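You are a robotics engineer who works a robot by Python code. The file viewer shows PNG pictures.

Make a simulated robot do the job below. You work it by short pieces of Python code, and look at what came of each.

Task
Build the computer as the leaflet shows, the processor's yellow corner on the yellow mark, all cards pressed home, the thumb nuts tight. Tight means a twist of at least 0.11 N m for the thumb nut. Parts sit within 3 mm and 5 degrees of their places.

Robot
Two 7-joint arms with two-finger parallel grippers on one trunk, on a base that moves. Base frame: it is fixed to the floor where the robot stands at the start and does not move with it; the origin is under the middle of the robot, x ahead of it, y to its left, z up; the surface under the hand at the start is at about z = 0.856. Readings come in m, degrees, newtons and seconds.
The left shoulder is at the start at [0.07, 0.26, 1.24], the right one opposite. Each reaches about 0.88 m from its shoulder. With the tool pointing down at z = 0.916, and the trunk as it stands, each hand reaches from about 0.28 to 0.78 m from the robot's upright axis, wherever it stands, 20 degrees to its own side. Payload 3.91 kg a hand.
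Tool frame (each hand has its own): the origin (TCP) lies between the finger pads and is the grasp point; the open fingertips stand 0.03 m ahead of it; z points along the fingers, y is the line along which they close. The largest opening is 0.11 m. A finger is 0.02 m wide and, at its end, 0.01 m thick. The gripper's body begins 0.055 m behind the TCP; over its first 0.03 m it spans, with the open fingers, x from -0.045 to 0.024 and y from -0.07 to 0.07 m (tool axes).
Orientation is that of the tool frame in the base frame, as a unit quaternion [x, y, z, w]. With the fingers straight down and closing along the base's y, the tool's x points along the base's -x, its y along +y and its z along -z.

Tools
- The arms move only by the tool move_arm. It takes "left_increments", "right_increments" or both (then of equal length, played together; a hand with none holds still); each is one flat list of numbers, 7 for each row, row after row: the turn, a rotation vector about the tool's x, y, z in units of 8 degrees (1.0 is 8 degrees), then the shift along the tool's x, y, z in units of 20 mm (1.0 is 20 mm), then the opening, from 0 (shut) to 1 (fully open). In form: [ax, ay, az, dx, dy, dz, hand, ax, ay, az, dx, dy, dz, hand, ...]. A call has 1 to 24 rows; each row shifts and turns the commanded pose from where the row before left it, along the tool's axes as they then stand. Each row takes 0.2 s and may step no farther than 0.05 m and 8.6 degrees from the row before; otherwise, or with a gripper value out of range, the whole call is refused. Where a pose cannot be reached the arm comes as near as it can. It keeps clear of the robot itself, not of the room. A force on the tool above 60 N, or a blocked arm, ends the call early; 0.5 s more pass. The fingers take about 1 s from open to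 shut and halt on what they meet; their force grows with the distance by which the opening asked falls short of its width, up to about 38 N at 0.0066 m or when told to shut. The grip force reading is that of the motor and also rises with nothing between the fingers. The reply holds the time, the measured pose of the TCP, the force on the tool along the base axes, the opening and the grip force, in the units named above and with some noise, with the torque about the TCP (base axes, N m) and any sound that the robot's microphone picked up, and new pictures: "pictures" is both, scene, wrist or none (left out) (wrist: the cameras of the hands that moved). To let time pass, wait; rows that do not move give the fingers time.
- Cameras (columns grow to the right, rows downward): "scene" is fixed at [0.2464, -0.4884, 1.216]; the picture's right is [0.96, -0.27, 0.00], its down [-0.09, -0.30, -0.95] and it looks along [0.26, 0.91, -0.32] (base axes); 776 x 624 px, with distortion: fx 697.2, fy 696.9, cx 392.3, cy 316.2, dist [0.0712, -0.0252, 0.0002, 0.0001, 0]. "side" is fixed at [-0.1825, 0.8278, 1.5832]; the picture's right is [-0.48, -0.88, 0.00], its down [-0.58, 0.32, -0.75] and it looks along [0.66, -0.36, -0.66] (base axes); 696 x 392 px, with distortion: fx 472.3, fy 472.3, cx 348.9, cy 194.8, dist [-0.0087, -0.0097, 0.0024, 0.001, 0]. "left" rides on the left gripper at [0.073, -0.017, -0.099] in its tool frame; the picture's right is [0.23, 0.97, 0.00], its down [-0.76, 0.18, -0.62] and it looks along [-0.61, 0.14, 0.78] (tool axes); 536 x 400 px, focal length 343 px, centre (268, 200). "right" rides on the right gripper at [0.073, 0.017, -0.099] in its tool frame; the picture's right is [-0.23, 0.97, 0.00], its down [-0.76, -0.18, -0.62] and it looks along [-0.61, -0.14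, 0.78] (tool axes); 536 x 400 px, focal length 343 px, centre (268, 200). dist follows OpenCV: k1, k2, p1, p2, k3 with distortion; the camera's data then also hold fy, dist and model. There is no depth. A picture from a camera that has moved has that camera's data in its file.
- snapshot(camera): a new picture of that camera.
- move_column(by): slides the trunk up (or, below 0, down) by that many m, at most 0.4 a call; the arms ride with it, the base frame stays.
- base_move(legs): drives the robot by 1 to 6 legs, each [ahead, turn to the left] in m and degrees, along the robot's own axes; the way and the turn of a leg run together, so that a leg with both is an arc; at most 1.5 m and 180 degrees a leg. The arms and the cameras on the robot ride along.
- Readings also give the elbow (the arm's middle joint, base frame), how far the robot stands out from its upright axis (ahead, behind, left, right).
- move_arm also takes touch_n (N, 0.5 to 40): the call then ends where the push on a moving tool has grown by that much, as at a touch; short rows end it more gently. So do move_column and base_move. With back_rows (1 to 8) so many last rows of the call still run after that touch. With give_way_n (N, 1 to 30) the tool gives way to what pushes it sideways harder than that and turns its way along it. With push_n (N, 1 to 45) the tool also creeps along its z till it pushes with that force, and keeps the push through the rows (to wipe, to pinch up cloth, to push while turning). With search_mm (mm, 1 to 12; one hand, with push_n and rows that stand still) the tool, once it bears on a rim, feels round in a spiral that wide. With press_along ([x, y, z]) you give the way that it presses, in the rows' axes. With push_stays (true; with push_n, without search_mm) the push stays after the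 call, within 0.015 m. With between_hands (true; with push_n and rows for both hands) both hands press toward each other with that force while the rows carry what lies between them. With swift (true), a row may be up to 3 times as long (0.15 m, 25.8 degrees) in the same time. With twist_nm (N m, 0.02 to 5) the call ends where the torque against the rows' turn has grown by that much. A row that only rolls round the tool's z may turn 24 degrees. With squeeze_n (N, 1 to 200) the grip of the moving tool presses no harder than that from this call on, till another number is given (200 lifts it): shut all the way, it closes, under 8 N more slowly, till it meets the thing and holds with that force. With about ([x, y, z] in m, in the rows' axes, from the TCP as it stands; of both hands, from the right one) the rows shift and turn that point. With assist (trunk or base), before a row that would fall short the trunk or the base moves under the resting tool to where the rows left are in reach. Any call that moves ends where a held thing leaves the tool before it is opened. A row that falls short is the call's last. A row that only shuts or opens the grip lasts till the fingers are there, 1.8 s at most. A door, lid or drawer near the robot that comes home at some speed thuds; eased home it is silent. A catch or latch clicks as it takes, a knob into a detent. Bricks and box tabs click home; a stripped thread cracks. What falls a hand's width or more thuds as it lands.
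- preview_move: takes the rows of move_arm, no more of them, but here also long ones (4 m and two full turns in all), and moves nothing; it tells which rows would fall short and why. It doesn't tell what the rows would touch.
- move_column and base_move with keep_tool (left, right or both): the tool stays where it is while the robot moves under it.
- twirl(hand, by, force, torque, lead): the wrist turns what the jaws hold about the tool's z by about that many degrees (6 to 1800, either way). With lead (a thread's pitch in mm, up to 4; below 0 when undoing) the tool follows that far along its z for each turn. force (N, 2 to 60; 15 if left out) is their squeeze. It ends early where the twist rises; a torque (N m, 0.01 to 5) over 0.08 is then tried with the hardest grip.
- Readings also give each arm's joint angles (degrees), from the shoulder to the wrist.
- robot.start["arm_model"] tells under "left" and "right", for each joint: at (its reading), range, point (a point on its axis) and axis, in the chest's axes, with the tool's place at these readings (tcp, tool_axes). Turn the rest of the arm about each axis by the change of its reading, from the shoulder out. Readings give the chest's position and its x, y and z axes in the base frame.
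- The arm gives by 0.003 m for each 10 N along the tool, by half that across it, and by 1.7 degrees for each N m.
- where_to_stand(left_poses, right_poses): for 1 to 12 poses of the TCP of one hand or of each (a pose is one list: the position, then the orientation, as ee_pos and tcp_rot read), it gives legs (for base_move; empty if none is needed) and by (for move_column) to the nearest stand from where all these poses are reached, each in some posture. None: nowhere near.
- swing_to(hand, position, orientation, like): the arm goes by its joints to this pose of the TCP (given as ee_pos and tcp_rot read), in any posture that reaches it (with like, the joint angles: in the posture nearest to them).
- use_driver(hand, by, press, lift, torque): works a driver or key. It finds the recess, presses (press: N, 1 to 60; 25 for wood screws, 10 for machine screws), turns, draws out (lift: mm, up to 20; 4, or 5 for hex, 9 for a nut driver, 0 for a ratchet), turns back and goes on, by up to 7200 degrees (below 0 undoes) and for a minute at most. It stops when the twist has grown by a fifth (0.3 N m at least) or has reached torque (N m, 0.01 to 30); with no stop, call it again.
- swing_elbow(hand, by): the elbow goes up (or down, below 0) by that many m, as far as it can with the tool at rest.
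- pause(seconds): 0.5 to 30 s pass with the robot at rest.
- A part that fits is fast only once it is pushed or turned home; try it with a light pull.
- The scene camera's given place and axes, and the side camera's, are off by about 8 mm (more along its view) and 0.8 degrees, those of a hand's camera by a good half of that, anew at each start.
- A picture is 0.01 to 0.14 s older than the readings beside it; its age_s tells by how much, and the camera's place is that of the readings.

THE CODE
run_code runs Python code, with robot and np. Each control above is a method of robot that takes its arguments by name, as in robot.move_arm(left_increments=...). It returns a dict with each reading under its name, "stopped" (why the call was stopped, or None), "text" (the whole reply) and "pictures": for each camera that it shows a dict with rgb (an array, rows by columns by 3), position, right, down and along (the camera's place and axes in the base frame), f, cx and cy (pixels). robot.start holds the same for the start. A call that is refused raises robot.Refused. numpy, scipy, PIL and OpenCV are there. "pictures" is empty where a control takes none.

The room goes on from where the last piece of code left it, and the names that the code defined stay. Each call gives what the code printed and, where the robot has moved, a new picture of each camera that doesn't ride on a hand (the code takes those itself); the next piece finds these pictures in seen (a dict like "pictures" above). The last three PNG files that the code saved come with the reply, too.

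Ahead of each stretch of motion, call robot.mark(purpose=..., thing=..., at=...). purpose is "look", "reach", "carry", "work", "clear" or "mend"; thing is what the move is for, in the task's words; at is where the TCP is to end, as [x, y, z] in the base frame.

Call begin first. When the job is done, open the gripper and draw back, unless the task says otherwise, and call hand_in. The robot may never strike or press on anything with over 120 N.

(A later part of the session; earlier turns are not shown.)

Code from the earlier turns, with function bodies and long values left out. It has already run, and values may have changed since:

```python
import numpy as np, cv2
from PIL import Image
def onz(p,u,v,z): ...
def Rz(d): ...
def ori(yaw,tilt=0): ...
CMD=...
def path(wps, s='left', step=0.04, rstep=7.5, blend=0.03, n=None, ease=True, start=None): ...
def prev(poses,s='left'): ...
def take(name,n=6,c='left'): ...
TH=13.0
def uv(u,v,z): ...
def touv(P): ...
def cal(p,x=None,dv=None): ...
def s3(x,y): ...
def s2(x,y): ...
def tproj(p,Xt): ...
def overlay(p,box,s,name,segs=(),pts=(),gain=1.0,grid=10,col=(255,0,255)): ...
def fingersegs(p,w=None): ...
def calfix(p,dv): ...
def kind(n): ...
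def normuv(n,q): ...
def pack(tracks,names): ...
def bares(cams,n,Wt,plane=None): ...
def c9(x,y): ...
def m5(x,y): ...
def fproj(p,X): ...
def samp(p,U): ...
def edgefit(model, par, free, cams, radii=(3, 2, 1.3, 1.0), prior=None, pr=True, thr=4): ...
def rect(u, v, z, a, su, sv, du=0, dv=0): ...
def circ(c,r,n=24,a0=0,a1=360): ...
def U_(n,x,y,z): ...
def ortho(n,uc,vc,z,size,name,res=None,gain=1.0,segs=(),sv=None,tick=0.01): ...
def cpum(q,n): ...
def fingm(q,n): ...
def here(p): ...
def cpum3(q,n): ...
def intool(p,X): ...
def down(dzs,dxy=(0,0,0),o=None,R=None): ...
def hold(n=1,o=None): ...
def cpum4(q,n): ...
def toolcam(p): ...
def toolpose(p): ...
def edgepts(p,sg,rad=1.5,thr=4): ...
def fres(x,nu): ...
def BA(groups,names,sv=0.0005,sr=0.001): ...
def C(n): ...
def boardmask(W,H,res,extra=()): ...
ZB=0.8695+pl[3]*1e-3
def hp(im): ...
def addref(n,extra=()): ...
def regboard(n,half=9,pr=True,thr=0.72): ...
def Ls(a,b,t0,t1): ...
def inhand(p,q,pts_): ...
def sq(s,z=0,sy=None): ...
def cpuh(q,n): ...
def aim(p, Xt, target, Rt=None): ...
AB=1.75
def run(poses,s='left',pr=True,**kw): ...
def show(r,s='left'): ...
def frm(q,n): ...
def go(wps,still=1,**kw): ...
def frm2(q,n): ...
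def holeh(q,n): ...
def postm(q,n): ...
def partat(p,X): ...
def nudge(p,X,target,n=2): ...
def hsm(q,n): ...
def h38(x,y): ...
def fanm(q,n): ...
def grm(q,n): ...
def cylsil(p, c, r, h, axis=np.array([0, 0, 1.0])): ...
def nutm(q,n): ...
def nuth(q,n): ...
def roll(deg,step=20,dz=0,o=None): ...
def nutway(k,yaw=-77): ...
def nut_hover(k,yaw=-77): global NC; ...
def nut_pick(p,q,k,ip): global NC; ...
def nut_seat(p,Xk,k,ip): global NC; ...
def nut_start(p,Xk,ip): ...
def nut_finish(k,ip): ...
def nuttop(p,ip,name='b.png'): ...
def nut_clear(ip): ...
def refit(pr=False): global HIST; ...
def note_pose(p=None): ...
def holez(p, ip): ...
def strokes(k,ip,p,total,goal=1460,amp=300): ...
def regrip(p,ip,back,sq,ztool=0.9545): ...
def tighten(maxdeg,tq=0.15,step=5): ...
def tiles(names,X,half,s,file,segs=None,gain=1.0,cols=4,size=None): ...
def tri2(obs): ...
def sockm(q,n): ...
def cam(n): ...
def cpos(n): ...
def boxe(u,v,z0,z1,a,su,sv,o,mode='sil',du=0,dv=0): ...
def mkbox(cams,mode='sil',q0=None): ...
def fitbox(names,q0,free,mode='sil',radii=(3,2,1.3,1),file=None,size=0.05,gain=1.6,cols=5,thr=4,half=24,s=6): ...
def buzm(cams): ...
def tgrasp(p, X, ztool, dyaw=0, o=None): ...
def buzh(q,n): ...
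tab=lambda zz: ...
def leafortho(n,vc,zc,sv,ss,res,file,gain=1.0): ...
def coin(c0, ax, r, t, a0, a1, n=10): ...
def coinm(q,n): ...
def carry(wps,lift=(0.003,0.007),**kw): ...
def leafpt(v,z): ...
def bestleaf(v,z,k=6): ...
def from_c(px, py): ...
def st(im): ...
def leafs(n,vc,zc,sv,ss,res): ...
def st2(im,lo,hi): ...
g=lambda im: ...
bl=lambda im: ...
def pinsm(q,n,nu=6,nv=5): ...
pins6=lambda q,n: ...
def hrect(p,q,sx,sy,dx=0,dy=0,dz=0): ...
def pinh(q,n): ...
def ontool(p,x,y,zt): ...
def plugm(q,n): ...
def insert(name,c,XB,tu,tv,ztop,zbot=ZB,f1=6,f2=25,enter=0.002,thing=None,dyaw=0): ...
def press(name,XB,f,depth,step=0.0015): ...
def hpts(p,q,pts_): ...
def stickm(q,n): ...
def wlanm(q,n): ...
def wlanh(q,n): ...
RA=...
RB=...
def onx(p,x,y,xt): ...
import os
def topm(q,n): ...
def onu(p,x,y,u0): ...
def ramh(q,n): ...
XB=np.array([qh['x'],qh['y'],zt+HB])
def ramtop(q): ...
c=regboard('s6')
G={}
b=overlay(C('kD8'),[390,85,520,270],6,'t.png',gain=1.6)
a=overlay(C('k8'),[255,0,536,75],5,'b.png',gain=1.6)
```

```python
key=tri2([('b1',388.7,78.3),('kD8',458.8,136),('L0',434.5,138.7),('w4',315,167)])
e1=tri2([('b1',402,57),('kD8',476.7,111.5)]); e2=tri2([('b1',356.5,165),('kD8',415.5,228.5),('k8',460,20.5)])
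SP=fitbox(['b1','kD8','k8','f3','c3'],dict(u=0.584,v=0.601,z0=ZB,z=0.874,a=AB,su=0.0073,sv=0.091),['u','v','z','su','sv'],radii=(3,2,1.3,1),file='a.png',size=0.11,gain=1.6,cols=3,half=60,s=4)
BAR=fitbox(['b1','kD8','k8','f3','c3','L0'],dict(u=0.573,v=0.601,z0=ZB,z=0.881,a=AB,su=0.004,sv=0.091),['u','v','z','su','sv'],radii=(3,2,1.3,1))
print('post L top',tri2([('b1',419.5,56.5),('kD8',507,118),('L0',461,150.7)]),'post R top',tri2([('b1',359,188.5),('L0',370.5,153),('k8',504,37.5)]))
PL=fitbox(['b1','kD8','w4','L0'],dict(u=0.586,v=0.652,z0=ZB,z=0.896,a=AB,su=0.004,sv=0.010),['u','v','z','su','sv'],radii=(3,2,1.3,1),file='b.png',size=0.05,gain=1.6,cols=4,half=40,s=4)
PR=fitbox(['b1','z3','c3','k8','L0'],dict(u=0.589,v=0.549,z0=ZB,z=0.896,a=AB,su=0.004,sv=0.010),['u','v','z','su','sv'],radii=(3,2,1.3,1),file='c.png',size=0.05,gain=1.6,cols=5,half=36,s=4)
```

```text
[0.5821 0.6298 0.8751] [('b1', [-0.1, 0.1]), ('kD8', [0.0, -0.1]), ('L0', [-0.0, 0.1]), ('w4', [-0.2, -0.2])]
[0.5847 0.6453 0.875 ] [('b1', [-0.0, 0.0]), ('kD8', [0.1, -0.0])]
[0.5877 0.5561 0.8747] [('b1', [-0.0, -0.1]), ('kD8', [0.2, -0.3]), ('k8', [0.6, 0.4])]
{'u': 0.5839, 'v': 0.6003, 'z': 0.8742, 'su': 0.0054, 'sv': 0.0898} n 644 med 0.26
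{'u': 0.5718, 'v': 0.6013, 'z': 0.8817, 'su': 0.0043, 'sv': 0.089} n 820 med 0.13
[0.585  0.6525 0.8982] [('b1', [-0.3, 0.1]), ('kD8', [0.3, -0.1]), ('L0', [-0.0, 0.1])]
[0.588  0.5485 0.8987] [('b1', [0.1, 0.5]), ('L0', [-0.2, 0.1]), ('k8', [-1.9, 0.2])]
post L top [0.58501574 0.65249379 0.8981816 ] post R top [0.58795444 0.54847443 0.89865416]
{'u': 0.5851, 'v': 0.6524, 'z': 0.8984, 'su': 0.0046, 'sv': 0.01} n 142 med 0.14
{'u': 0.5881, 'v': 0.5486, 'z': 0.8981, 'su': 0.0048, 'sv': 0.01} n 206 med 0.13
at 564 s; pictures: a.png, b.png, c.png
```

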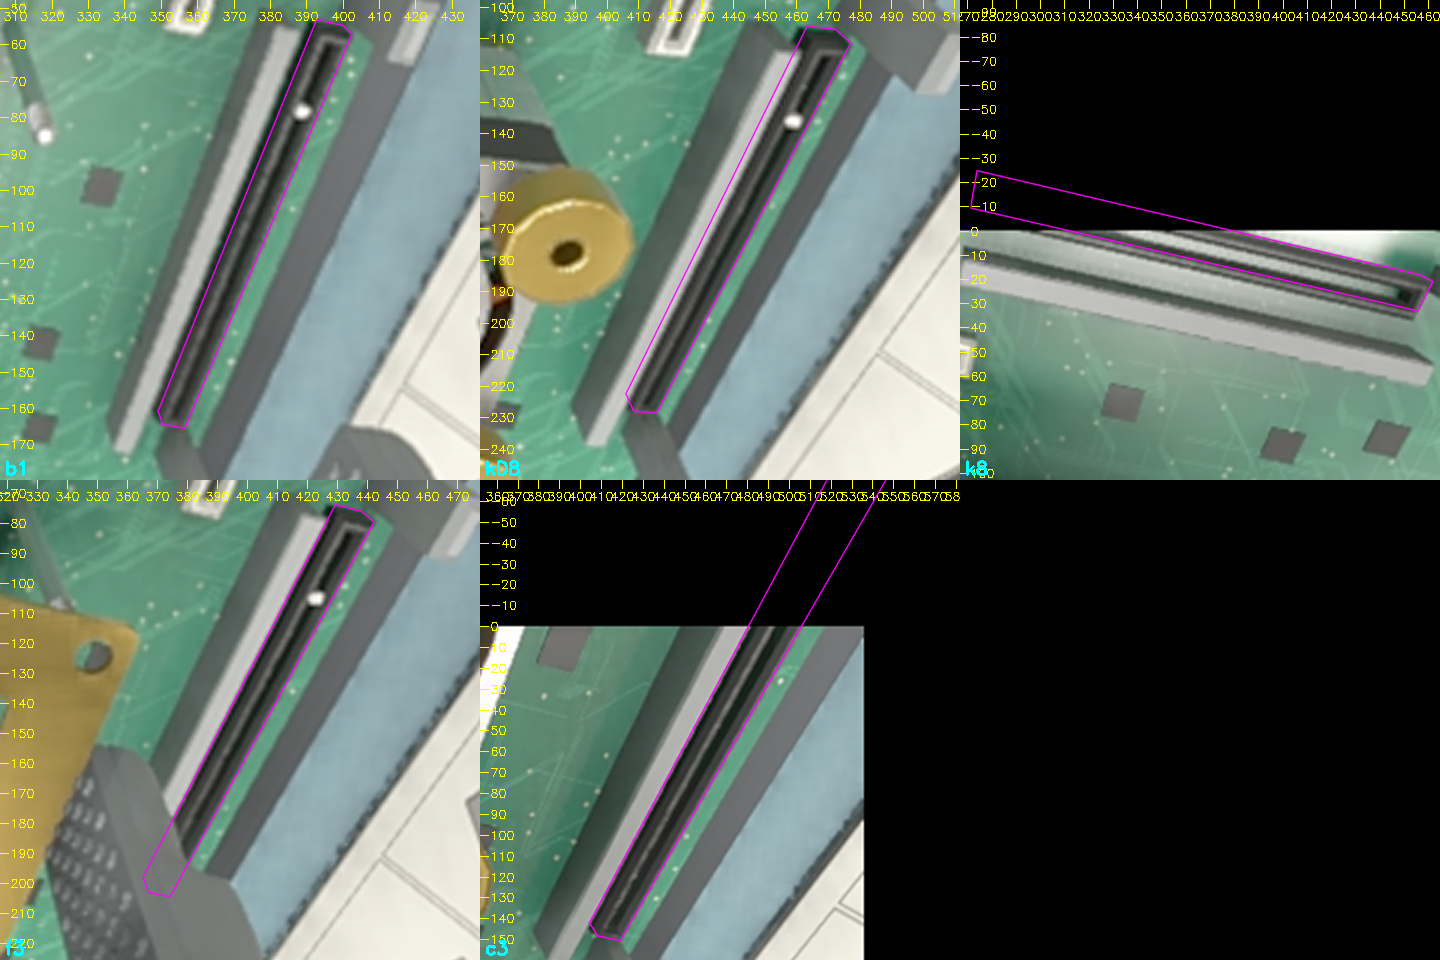

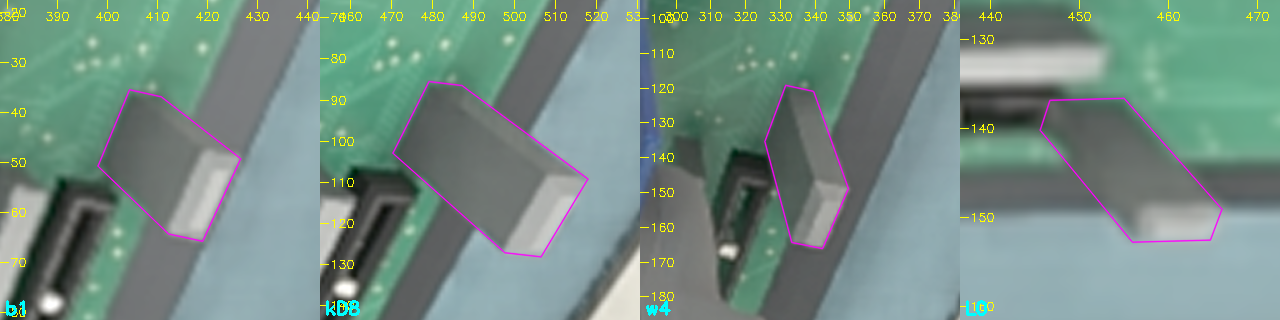

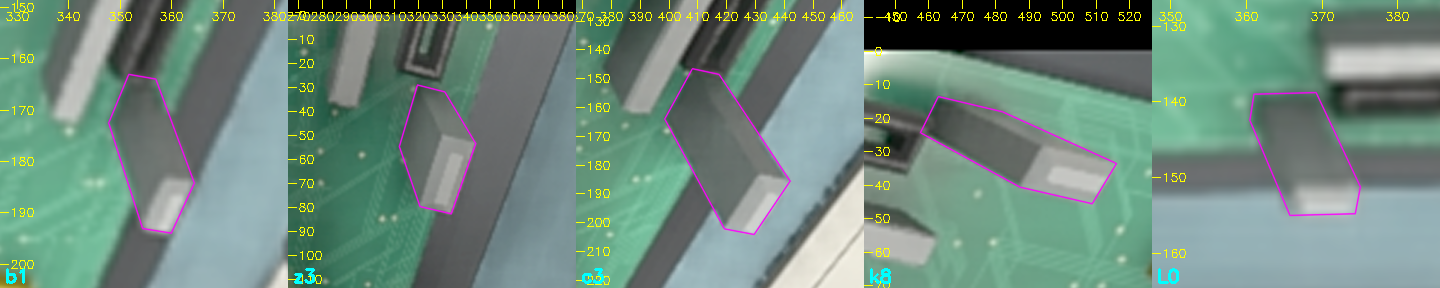

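```python
print('pink bar',U_('s2',392,99.5,0.856),U_('s1',382,76,0.856),U_('r1',455,99,0.856),U_('r1',384.5,220,0.856),U_('r2',400,248,0.856),U_('scene_s6',507.5,374,0.856),U_('scene_s6',471,353,0.856))
robot.mark(purpose="clear",thing="second memory stick",at=uv(RB['u'],RB['v'],0.97).tolist())
run(down([0],dxy=uv(0.0010,0,0),o=0.092))
HIST=[]; note_pose()
P_,R_=CMD['left']
GP=np.array([0.6928,0.181,0.920])
robot.mark(purpose="reach",thing="graphics card",at=uv(GP[0],GP[1],0.930).tolist())
wps=[(P_+[0,0,0.072],None,0.092),(uv(0.50,0.38,0.995),ori(-77),0.29),(uv(0.60,0.20,1.005),ori(-77),0.29),(uv(GP[0],GP[1],1.005),ori(-77),0.29),(uv(GP[0],GP[1],0.963),ori(-77),0.29)]
prev(path(wps,step=0.045,blend=0.06))
go(wps,still=2)
p=take('p1'); here(p); note_pose(p)
c=C('p1')
overlay(c,[0,0,536,400],2.4,'a.png',grid=50,gain=1.3)
```

```text
pink bar [0.686  0.2205 0.856 ] [0.687  0.2208 0.856 ] [0.686  0.2211 0.856 ] [0.6868 0.1331 0.856 ] [0.6861 0.1367 0.856 ] [0.6836 0.1355 0.856 ] [0.6839 0.2193 0.856 ]
t=565.0 uv=[0.4241 0.5933 0.9147] ypr=[-75.21, -0.07, -0.09] dP=[ 1.3 -0.3 -1.3] F=[0.4, 0.2, 0.3] T=[-0.02, -0.02, 0.01] w=0.0102 g=0.2 q=[70.0, 98.8, -120.7, 91.2, -39.5, 2.2, 13.3]
refit [ 1.3 -0.3 -1.3] [-0.03  0.17  0.12]
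every row is in reach
t=568.7 uv=[0.691  0.1807 0.9628] ypr=[-77.25, -0.11, 0.23] dP=[-1.8 -0.3 -0.2] F=[-0.4, -0.5, 0.2] T=[0.0, 0.03, 0.03] w=0.0323 g=0.0 q=[83.1, 42.0, -106.5, 75.7, -68.0, 0.0, 53.2]
tool uv [0.6907 0.1816 0.9634] [-77.21  -0.12   0.23] err vs cmd (uv mm) [-2.1  0.6  0.4]
refit [-1.6  0.   0.6] [-0.01 -0.11 -0.13]
at 569 s; pictures: scene, side, a.png
```

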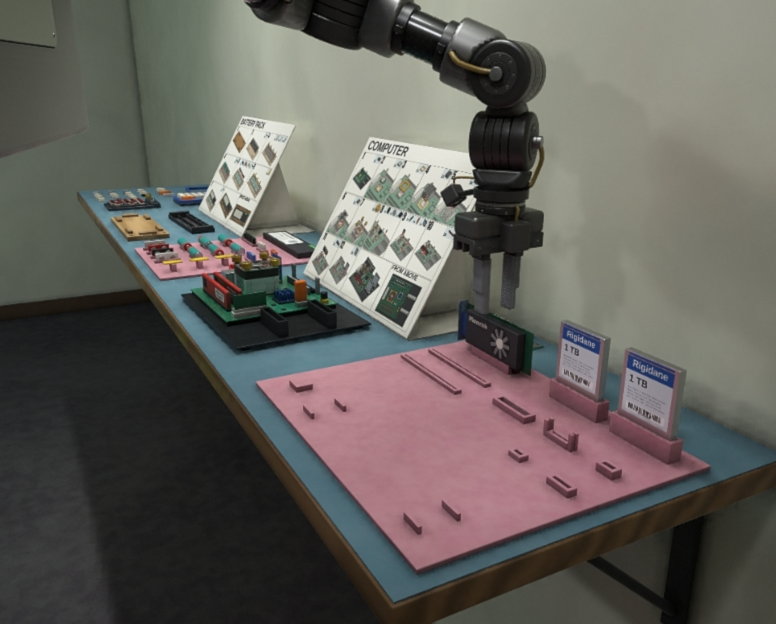

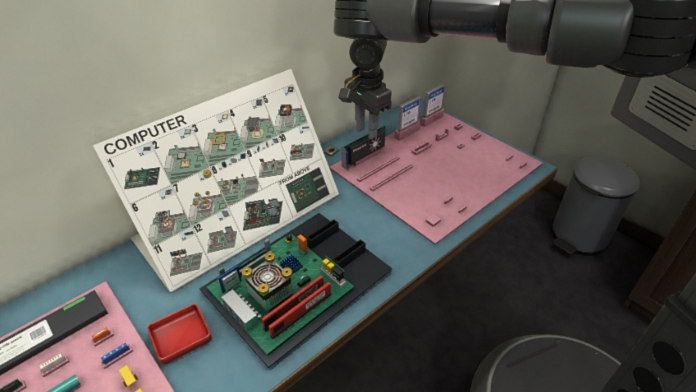

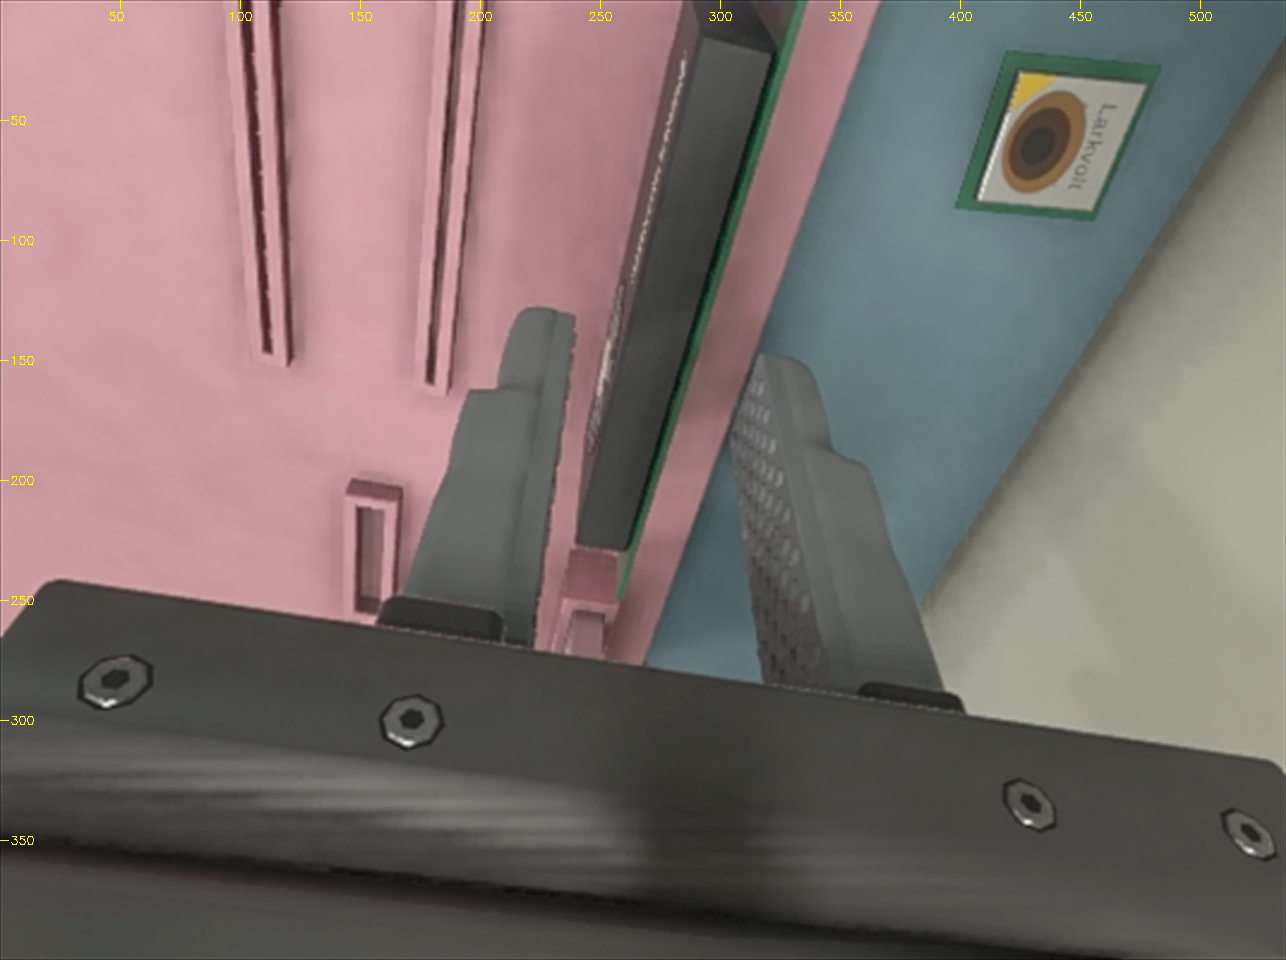

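```python
print('shroud near',U_('p1',292,14,0.9161),U_('p1',322,23,0.9161),'far',U_('p1',240,226.5,0.9161),U_('p1',261.5,229,0.9161))
print('pcb',U_('p1',334,2,0.920),U_('p1',259,249.5,0.920))
print(tri2([('p1',259,249.5),('scene_s6',532.3,333.7)]),tri2([('p1',240,226.5),('scene_s6',517.5,335.3)]))
def gpum(q,n):
    P=lambda du,dv,z: rect(q['u'],q['v'],z,q['a'],0,0,du,dv)[0]
    w=q['w']
    return [[P(0.0008,0.06,0.920),P(0.0008,-0.068,0.920)],[P(-w,0.0565,0.9158),P(-w,-0.0575,0.9158)],[P(-w,0.0568,0.9158),P(-0.001,0.0568,0.9158)],[P(-w,-0.0577,0.9158),P(-0.001,-0.0577,0.9158)]]
q=edgefit(gpum,dict(u=0.6995,v=0.179,a=0,w=0.0136),['u','v','a','w'],{'p1':c},radii=(4,3,2,1.3,1),thr=3)
a=overlay(c,[265,0,350,110],8,'t.png',gpum(q,0),gain=1.8); b=overlay(c,[220,160,305,270],8,'t.png',gpum(q,0),gain=1.8); os.remove('t.png')
Image.fromarray(np.hstack([a,b])).save('a.png')
```

```text
shroud near [0.6857 0.2354 0.9161] [0.6979 0.235  0.9161] far [0.6852 0.1211 0.9161] [0.6979 0.1218 0.9161]
pcb [0.6993 0.2432 0.92  ] [0.6993 0.1084 0.92  ]
[0.6986 0.1088 0.9194] [('p1', [-1.0, -1.3]), ('scene_s6', [0.7, -0.4])]
[0.6847 0.121  0.9154] [('p1', [-0.7, -0.8]), ('scene_s6', [0.5, -0.2])]
[0.69858336 0.10876328 0.91940451] [0.68474248 0.12095641 0.91538377]
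{'u': 0.6987, 'v': 0.1782, 'a': -0.35, 'w': 0.0148} n 233 med 0.12
at 569 s; pictures: a.png
```

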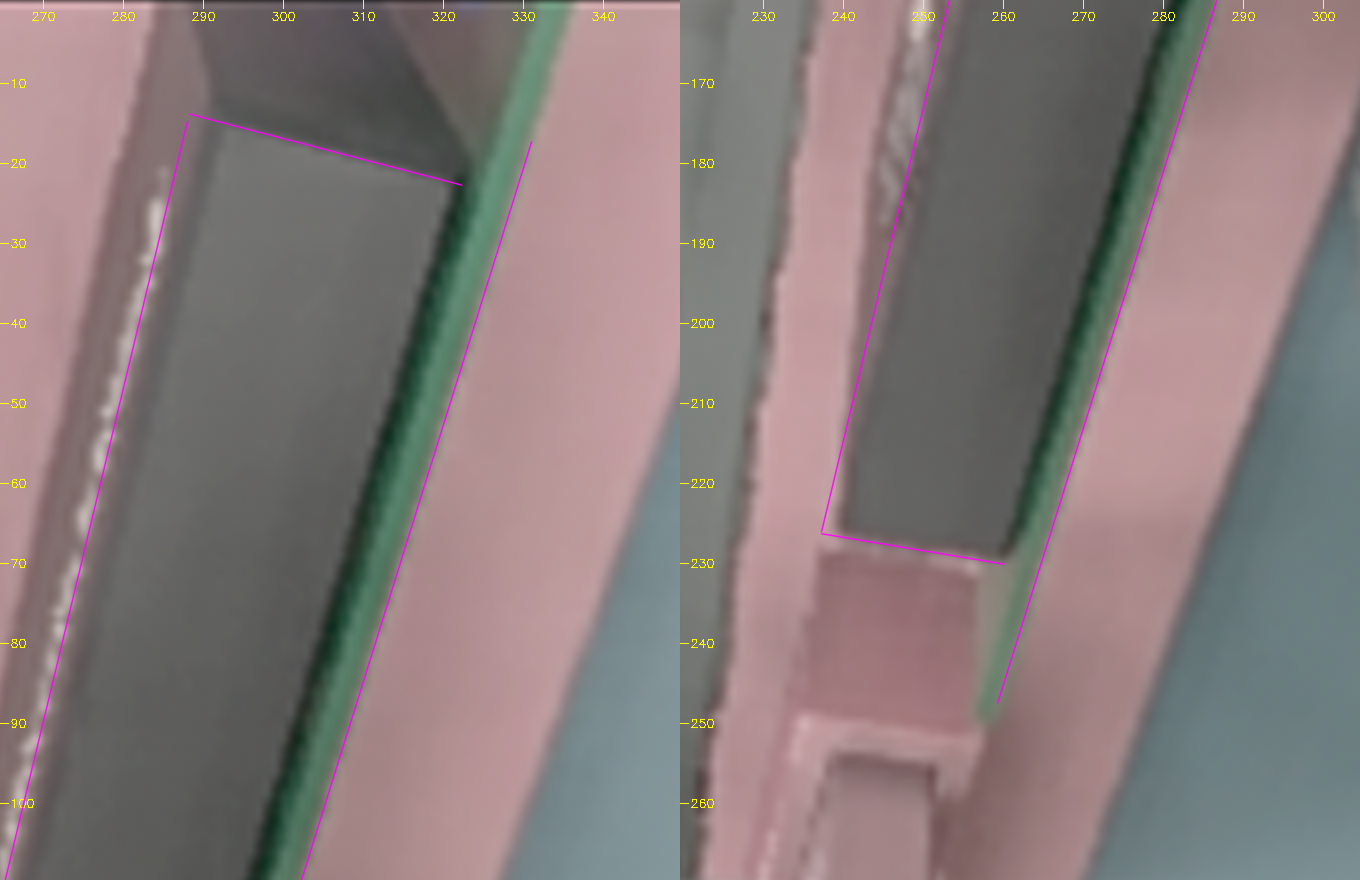

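```python
run(tgrasp(c,uv(0.6923,0.1787,0.920),0.010,dyaw=-0.1))
r=run(hold(1,0.0))
p=take('p2'); here(p); note_pose(p)
assert 0.012<r['left_gripper_width']<0.0155
robot.mark(purpose="carry",thing="graphics card",at=uv(0.5766,0.601,0.9425).tolist())
r=run(down([-0.003,-0.008,-0.016,-0.018,-0.010]))
take('scene_p3',8,'scene'); p=take('p3',4); here(p)
overlay(C('scene_p3'),[450,250,555,355],10,'a.png',gain=1.6)
overlay(C('p3'),[230,0,360,300],4,'b.png',gain=1.8)
```

```text
move uv mm [  1.5  -2.9 -33.4]
t=569.7 uv=[0.6919 0.1771 0.9294] ypr=[-77.25, -0.11, 0.23] dP=[-0.9 -1.  -0.8] F=[1.0, 0.0, -0.6] T=[-0.01, 0.03, -0.02] w=0.0323 g=0.1 q=[78.6, 39.5, -107.2, 70.4, -63.9, -0.4, 51.0]
t=570.5 uv=[0.6919 0.1771 0.9292] ypr=[-77.25, -0.11, 0.23] dP=[-0.9 -1.  -1. ] F=[0.0, 0.1, -0.1] T=[-0.06, -0.01, -0.02] w=0.0141 g=37.9 q=[78.6, 39.5, -107.1, 70.3, -63.8, -0.4, 50.9]
tool uv [0.6926 0.1776 0.929 ] [-77.16  -0.15   0.25] err vs cmd (uv mm) [-0.2 -0.6 -1.2]
refit [-0.  -0.2 -0.4] [ 0.01 -0.01  0.  ]
t=572.1 uv=[0.6917 0.1765 0.9868] ypr=[-77.25, -0.11, 0.23] dP=[-1.  -1.4  2. ] F=[0.3, 0.4, -2.1] T=[-0.02, 0.02, -0.01] w=0.014 g=38.5 q=[84.0, 42.3, -104.8, 76.8, -70.3, -0.2, 53.9]
tool uv [0.6913 0.1775 0.9859] [-77.16  -0.1    0.19] err vs cmd (uv mm) [-1.4 -0.4  1.1]
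at 572 s; pictures: scene, side, a.png, b.png
```

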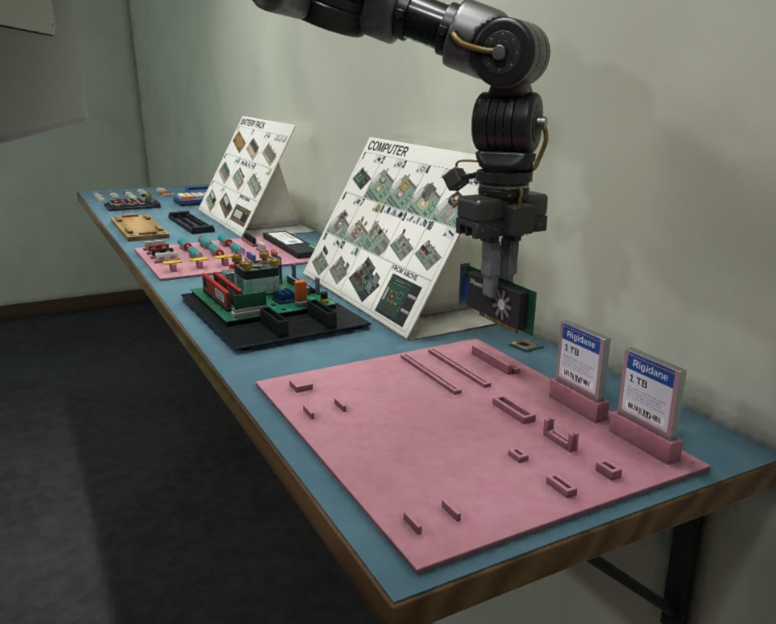

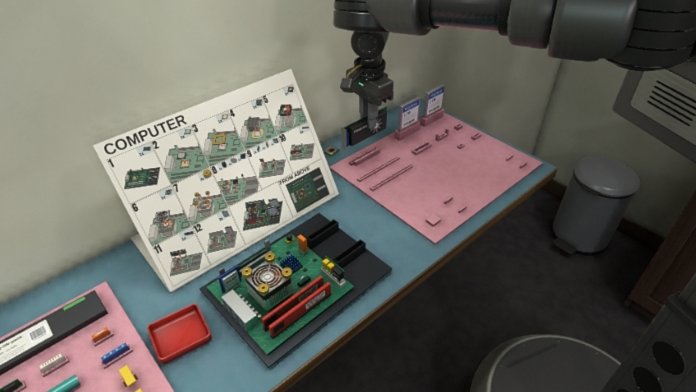

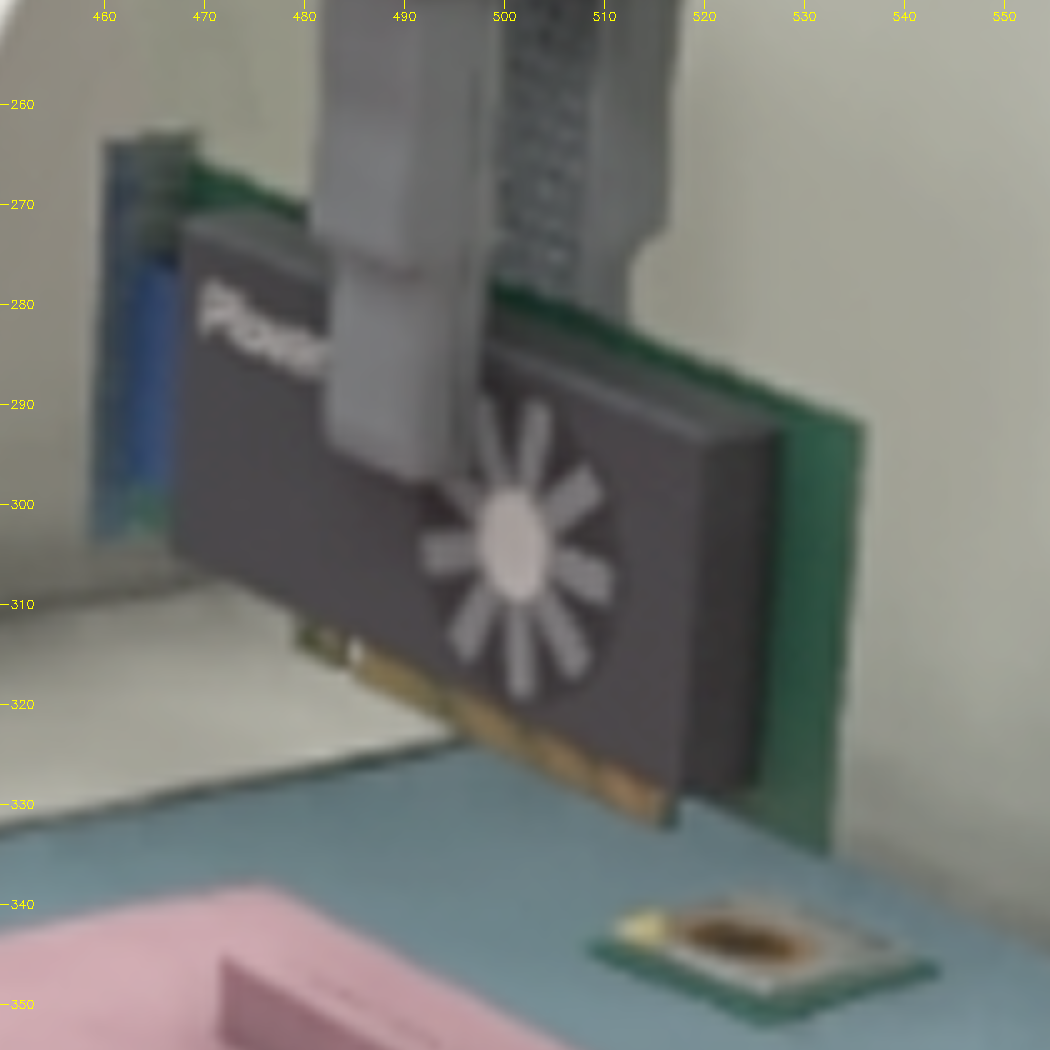

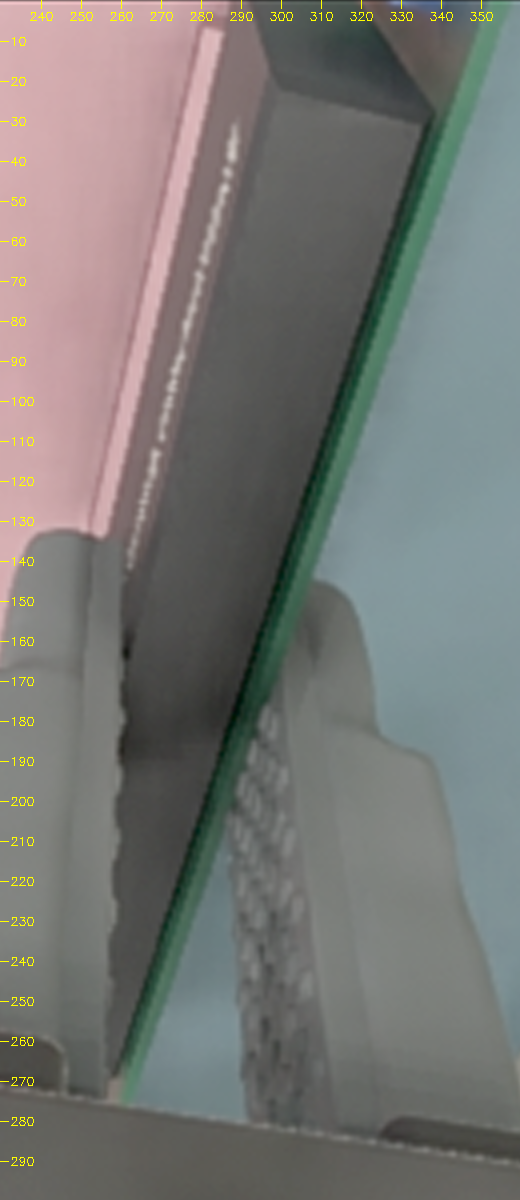

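```python
c=C('p3'); Pt=touv(c['tool'][0]); S_=C('scene_p3')
for du in (0.0056,0.0042):
    print('plane',du)
    for nm,x,y in [('pcb right top',535.2,292),('pcb right bot',531.7,335),('shroud right',527.7,293.3),('pcb left top',468.6,265.5),('tab left',479,314.3),('notch',485,315.5),('tab right',515.8,332.3)]:
        print('  ',nm,((onu(S_,x,y,Pt[0]+du)-Pt)*1e3).round(1))
    for nm,x,y in [('shroud front left',467.7,272.3),('shroud front right',520.3,294.5)]:
        print('  ',nm,((onu(S_,x,y,Pt[0]+du-0.0127)-Pt)*1e3).round(1))
cams={'p2':C('p2'),'p3':c}
def gpuh(q,n):
    p=cams[n]; t=0.0008
    return [hpts(p,q,[[0.058,t,0],[0.014,t,0]]),hpts(p,q,[[-0.014,t,0],[-0.06,t,0]]),hpts(p,q,[[0.0572,-0.012,0.004],[0.0572,-0.002,0.004]]),hpts(p,q,[[0.05,-0.0135,0.051],[0.016,-0.0135,0.051]]),hpts(p,q,[[0.058,-t,0],[-0.06,-t,0]])]
qh=edgefit(gpuh,dict(x=0.0006,y=0.0064,z=0.0092,a=0,ax=0),['x','y','a','ax'],cams,radii=(2,1.3,1),thr=3)
overlay(c,[260,0,370,130],8,'b.png',gpuh(qh,'p3'),gain=1.8)
print('holder in p2/p3:',U_('p3',280,5.5,0.869),U_('p3',285.5,7,0.869))
```

```text
plane 0.0056
   pcb right top [  5.6 -68.9 -11.5]
   pcb right bot [  5.6 -68.5 -68.6]
   shroud right [  5.6 -55.1 -16.9]
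   pcb left top [  5.6  75.2 -11. ]
   tab left [  5.6  45.  -74.8]
   notch [  5.6  31.  -72.4]
   tab right [  5.6 -37.2 -75.1]
   shroud front left [ -7.1  58.7 -15.4]
   shroud front right [ -7.1 -56.3 -16.4]
plane 0.0042
   pcb right top [  4.2 -70.5 -10.9]
   pcb right bot [  4.2 -70.1 -67.8]
   shroud right [  4.2 -56.7 -16.3]
   pcb left top [  4.2  73.2 -10.4]
   tab left [  4.2  43.1 -74. ]
   notch [  4.2  29.1 -71.6]
   tab right [  4.2 -38.9 -74.3]
   shroud front left [ -8.5  56.7 -14.7]
   shroud front right [ -8.5 -58.  -15.7]
{'x': 0.0006, 'y': 0.0066, 'a': 0.17, 'ax': 0.85} n 545 med 0.12
holder in p2/p3: [0.6857 0.2225 0.869 ] [0.6888 0.2225 0.869 ]
at 572 s; pictures: b.png
```

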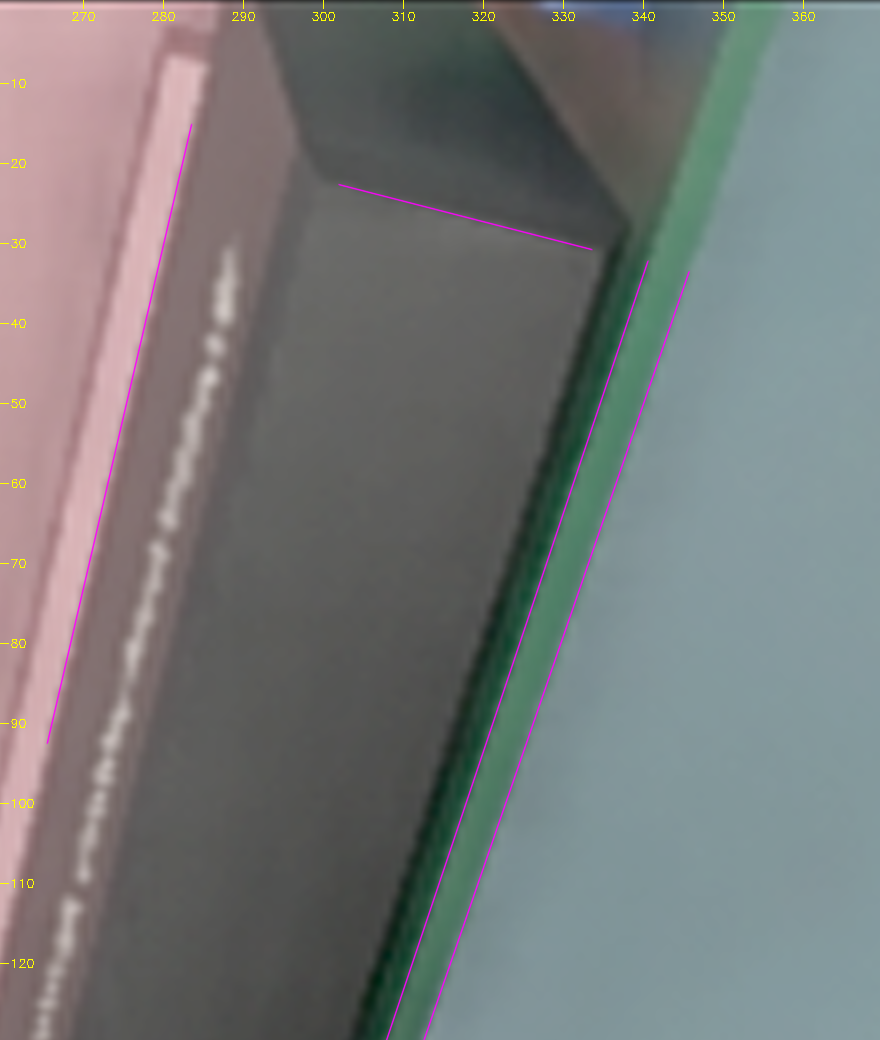

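```python
take('scene_p3b',16,'scene'); S_=C('scene_p3b')
def tabm(q,n):
    P=lambda y,x,z: uv(Pt[0]+0.0066+y+q['du'],Pt[1]+x+q['dv'],Pt[2]-z+q['dz'])
    t=0.0008
    return [[P(t,-0.0689,0.012),P(t,-0.0689,0.066)],[P(t,-0.06,0.0092),P(t,-0.025,0.0092)],[P(t,0.045,0.0092),P(t,0.07,0.0092)],
            [P(-0.0135,q['sl'],0.018),P(-0.0135,q['sl'],0.058)],
            [P(t,q['r'],0.068),P(t,q['r'],0.0732)],[P(-t,q['l'],0.0702),P(-t,q['l'],0.0735)],[P(-t,0.02,q['zb']),P(-t,-0.03,q['zb'])]]
qq=edgefit(tabm,dict(du=-0.001,dv=0,dz=-0.001,r=-0.038,l=0.045,sl=0.0587,zb=0.074),['dv','dz','r','l','sl','zb'],{'scene_p3b':S_},radii=(1.5,1),thr=3)
P=lambda y,x,z: uv(Pt[0]+0.0066+y+qq['du'],Pt[1]+x+qq['dv'],Pt[2]-z+qq['dz'])
marks=[[P(0,x,0.075),P(0,x,0.079)] for x in (0.028,0.030,0.032,0.034)]
a=overlay(S_,[462,298,498,326],20,'t.png',tabm(qq,0)+marks,gain=1.5); b=overlay(S_,[502,314,538,342],20,'t.png',tabm(qq,0),gain=1.5); os.remove('t.png')
Image.fromarray(np.hstack([a,b])).save('a.png')
overlay(S_,[462,338,530,382],18,'b.png',gain=1.3)
xs=np.arange(0.024,0.040,0.001); U=fproj(S_,np.array([P(0,x,0.0717) for x in xs])); print(np.c_[xs*1e3,samp(S_,U).mean(1)].round(0).T)
```

```text
{'dv': -0.0008, 'dz': -0.002, 'r': -0.0385, 'l': 0.0449, 'sl': 0.0582, 'zb': 0.0736} n 57 med 0.1
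[[24. 25. 26. 27. 28. 29. 30. 31. 32. 33. 34. 35. 36. 37. 38. 39.]
 [63. 64. 65. 65. 65. 63. 64. 68. 72. 65. 50. 42. 44. 48. 50. 49.]]
at 572 s; pictures: a.png, b.png
```

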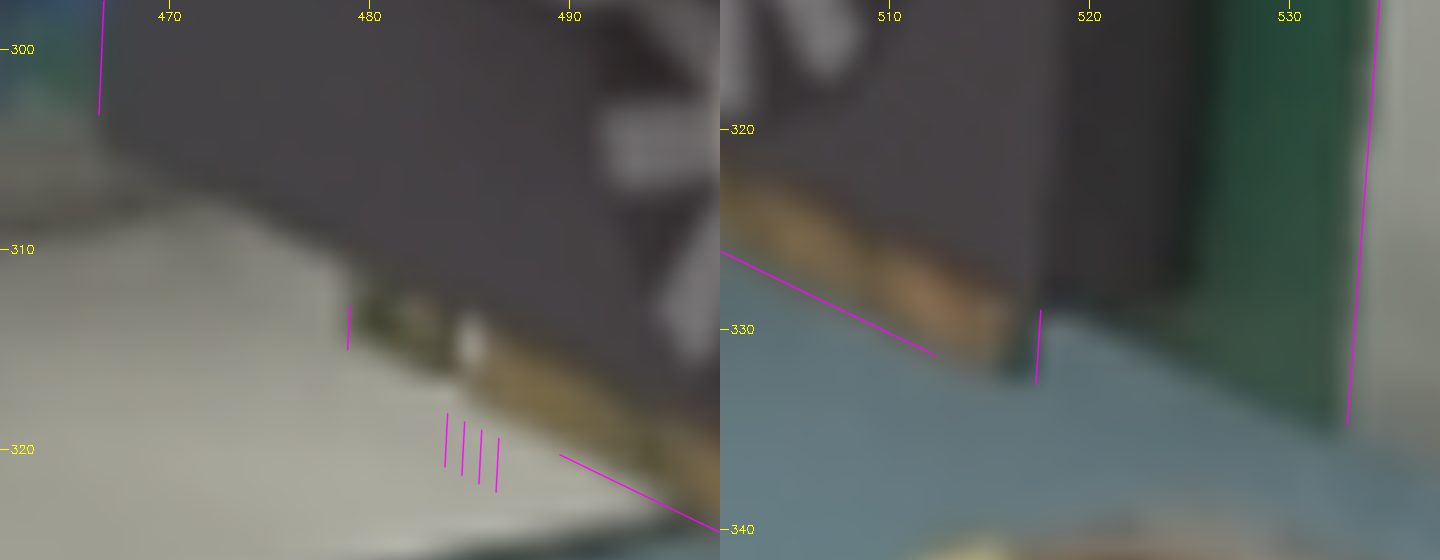

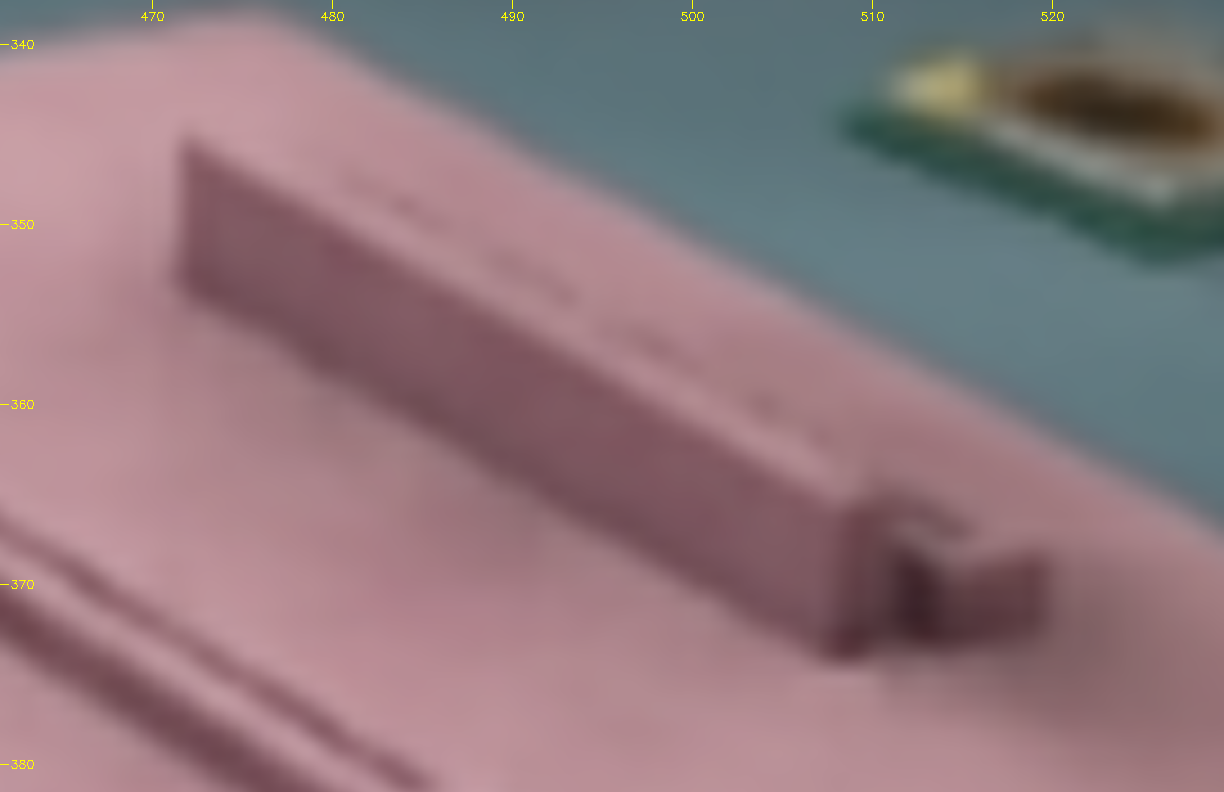

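```python
XB=np.array([0.0031,0.0066,0.0733]); SPu,SPv=0.5830,0.6006
Rw=ori(-77+1.72+0.15); tgt=uv(SPu-0.002,SPv,0.900)-Rw@XB
P_,R_=CMD['left']
wps=[(uv(0.67,0.18,1.005),None,None),(uv(0.585,0.22,1.02),None,None),(uv(0.575,0.40,1.022),Rw,None),(np.r_[tgt[:2],1.02],Rw,None),(tgt,Rw,None)]
ps=path(wps,step=0.04,blend=0.06); prev(ps[:24]); print(len(ps))
go(wps,still=2,step=0.04)
p=take('p4'); here(p); c=regboard('p4'); print(partat(c,XB),SPu,SPv)
SPt=dict(u=SPu,v=SPv,z=0.875,a=1.72,su=0.0066,sv=0.0895)
overlay(c,[0,0,536,400],2.4,'a.png',sockm(SPt,0),grid=50,gain=1.3)
take('scene_p4',8,'scene'); overlay(C('scene_p4'),[255,225,345,315],11,'b.png',gain=1.5)
cams={'p4':c}; qh4=edgefit(gpuh,qh,['x','y','a','ax'],cams,radii=(2,1.3,1),thr=3)
```

```text
every row is in reach
15
t=575.6 uv=[0.5724 0.5968 0.9742] ypr=[-75.21, 0.07, 0.09] dP=[-2.1 -0.5  0.9] F=[0.5, -1.1, -1.0] T=[0.02, 0.0, 0.0] w=0.014 g=38.4 q=[77.3, 83.2, -109.4, 65.5, -59.7, 11.3, 6.4]
tool uv [0.5727 0.5973 0.9742] [-7.518e+01  3.000e-02  7.000e-02] err vs cmd (uv mm) [-1.8  0.1  0.9]
reg p4 n 89 inl 80 med 0.24 shift uv mm [ 0.56  0.09 -0.99] rot [ 0.02 -0.    0.  ] tool [0.5732 0.5974 0.9732] [-7.517e+01  5.000e-02  8.000e-02]
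[0.57984878 0.60081041 0.89988473] 0.583 0.6006
{'x': 0.0006, 'y': 0.0066, 'a': 0.23, 'ax': 0.95} n 276 med 0.13
at 576 s; pictures: scene, side, a.png, b.png
```

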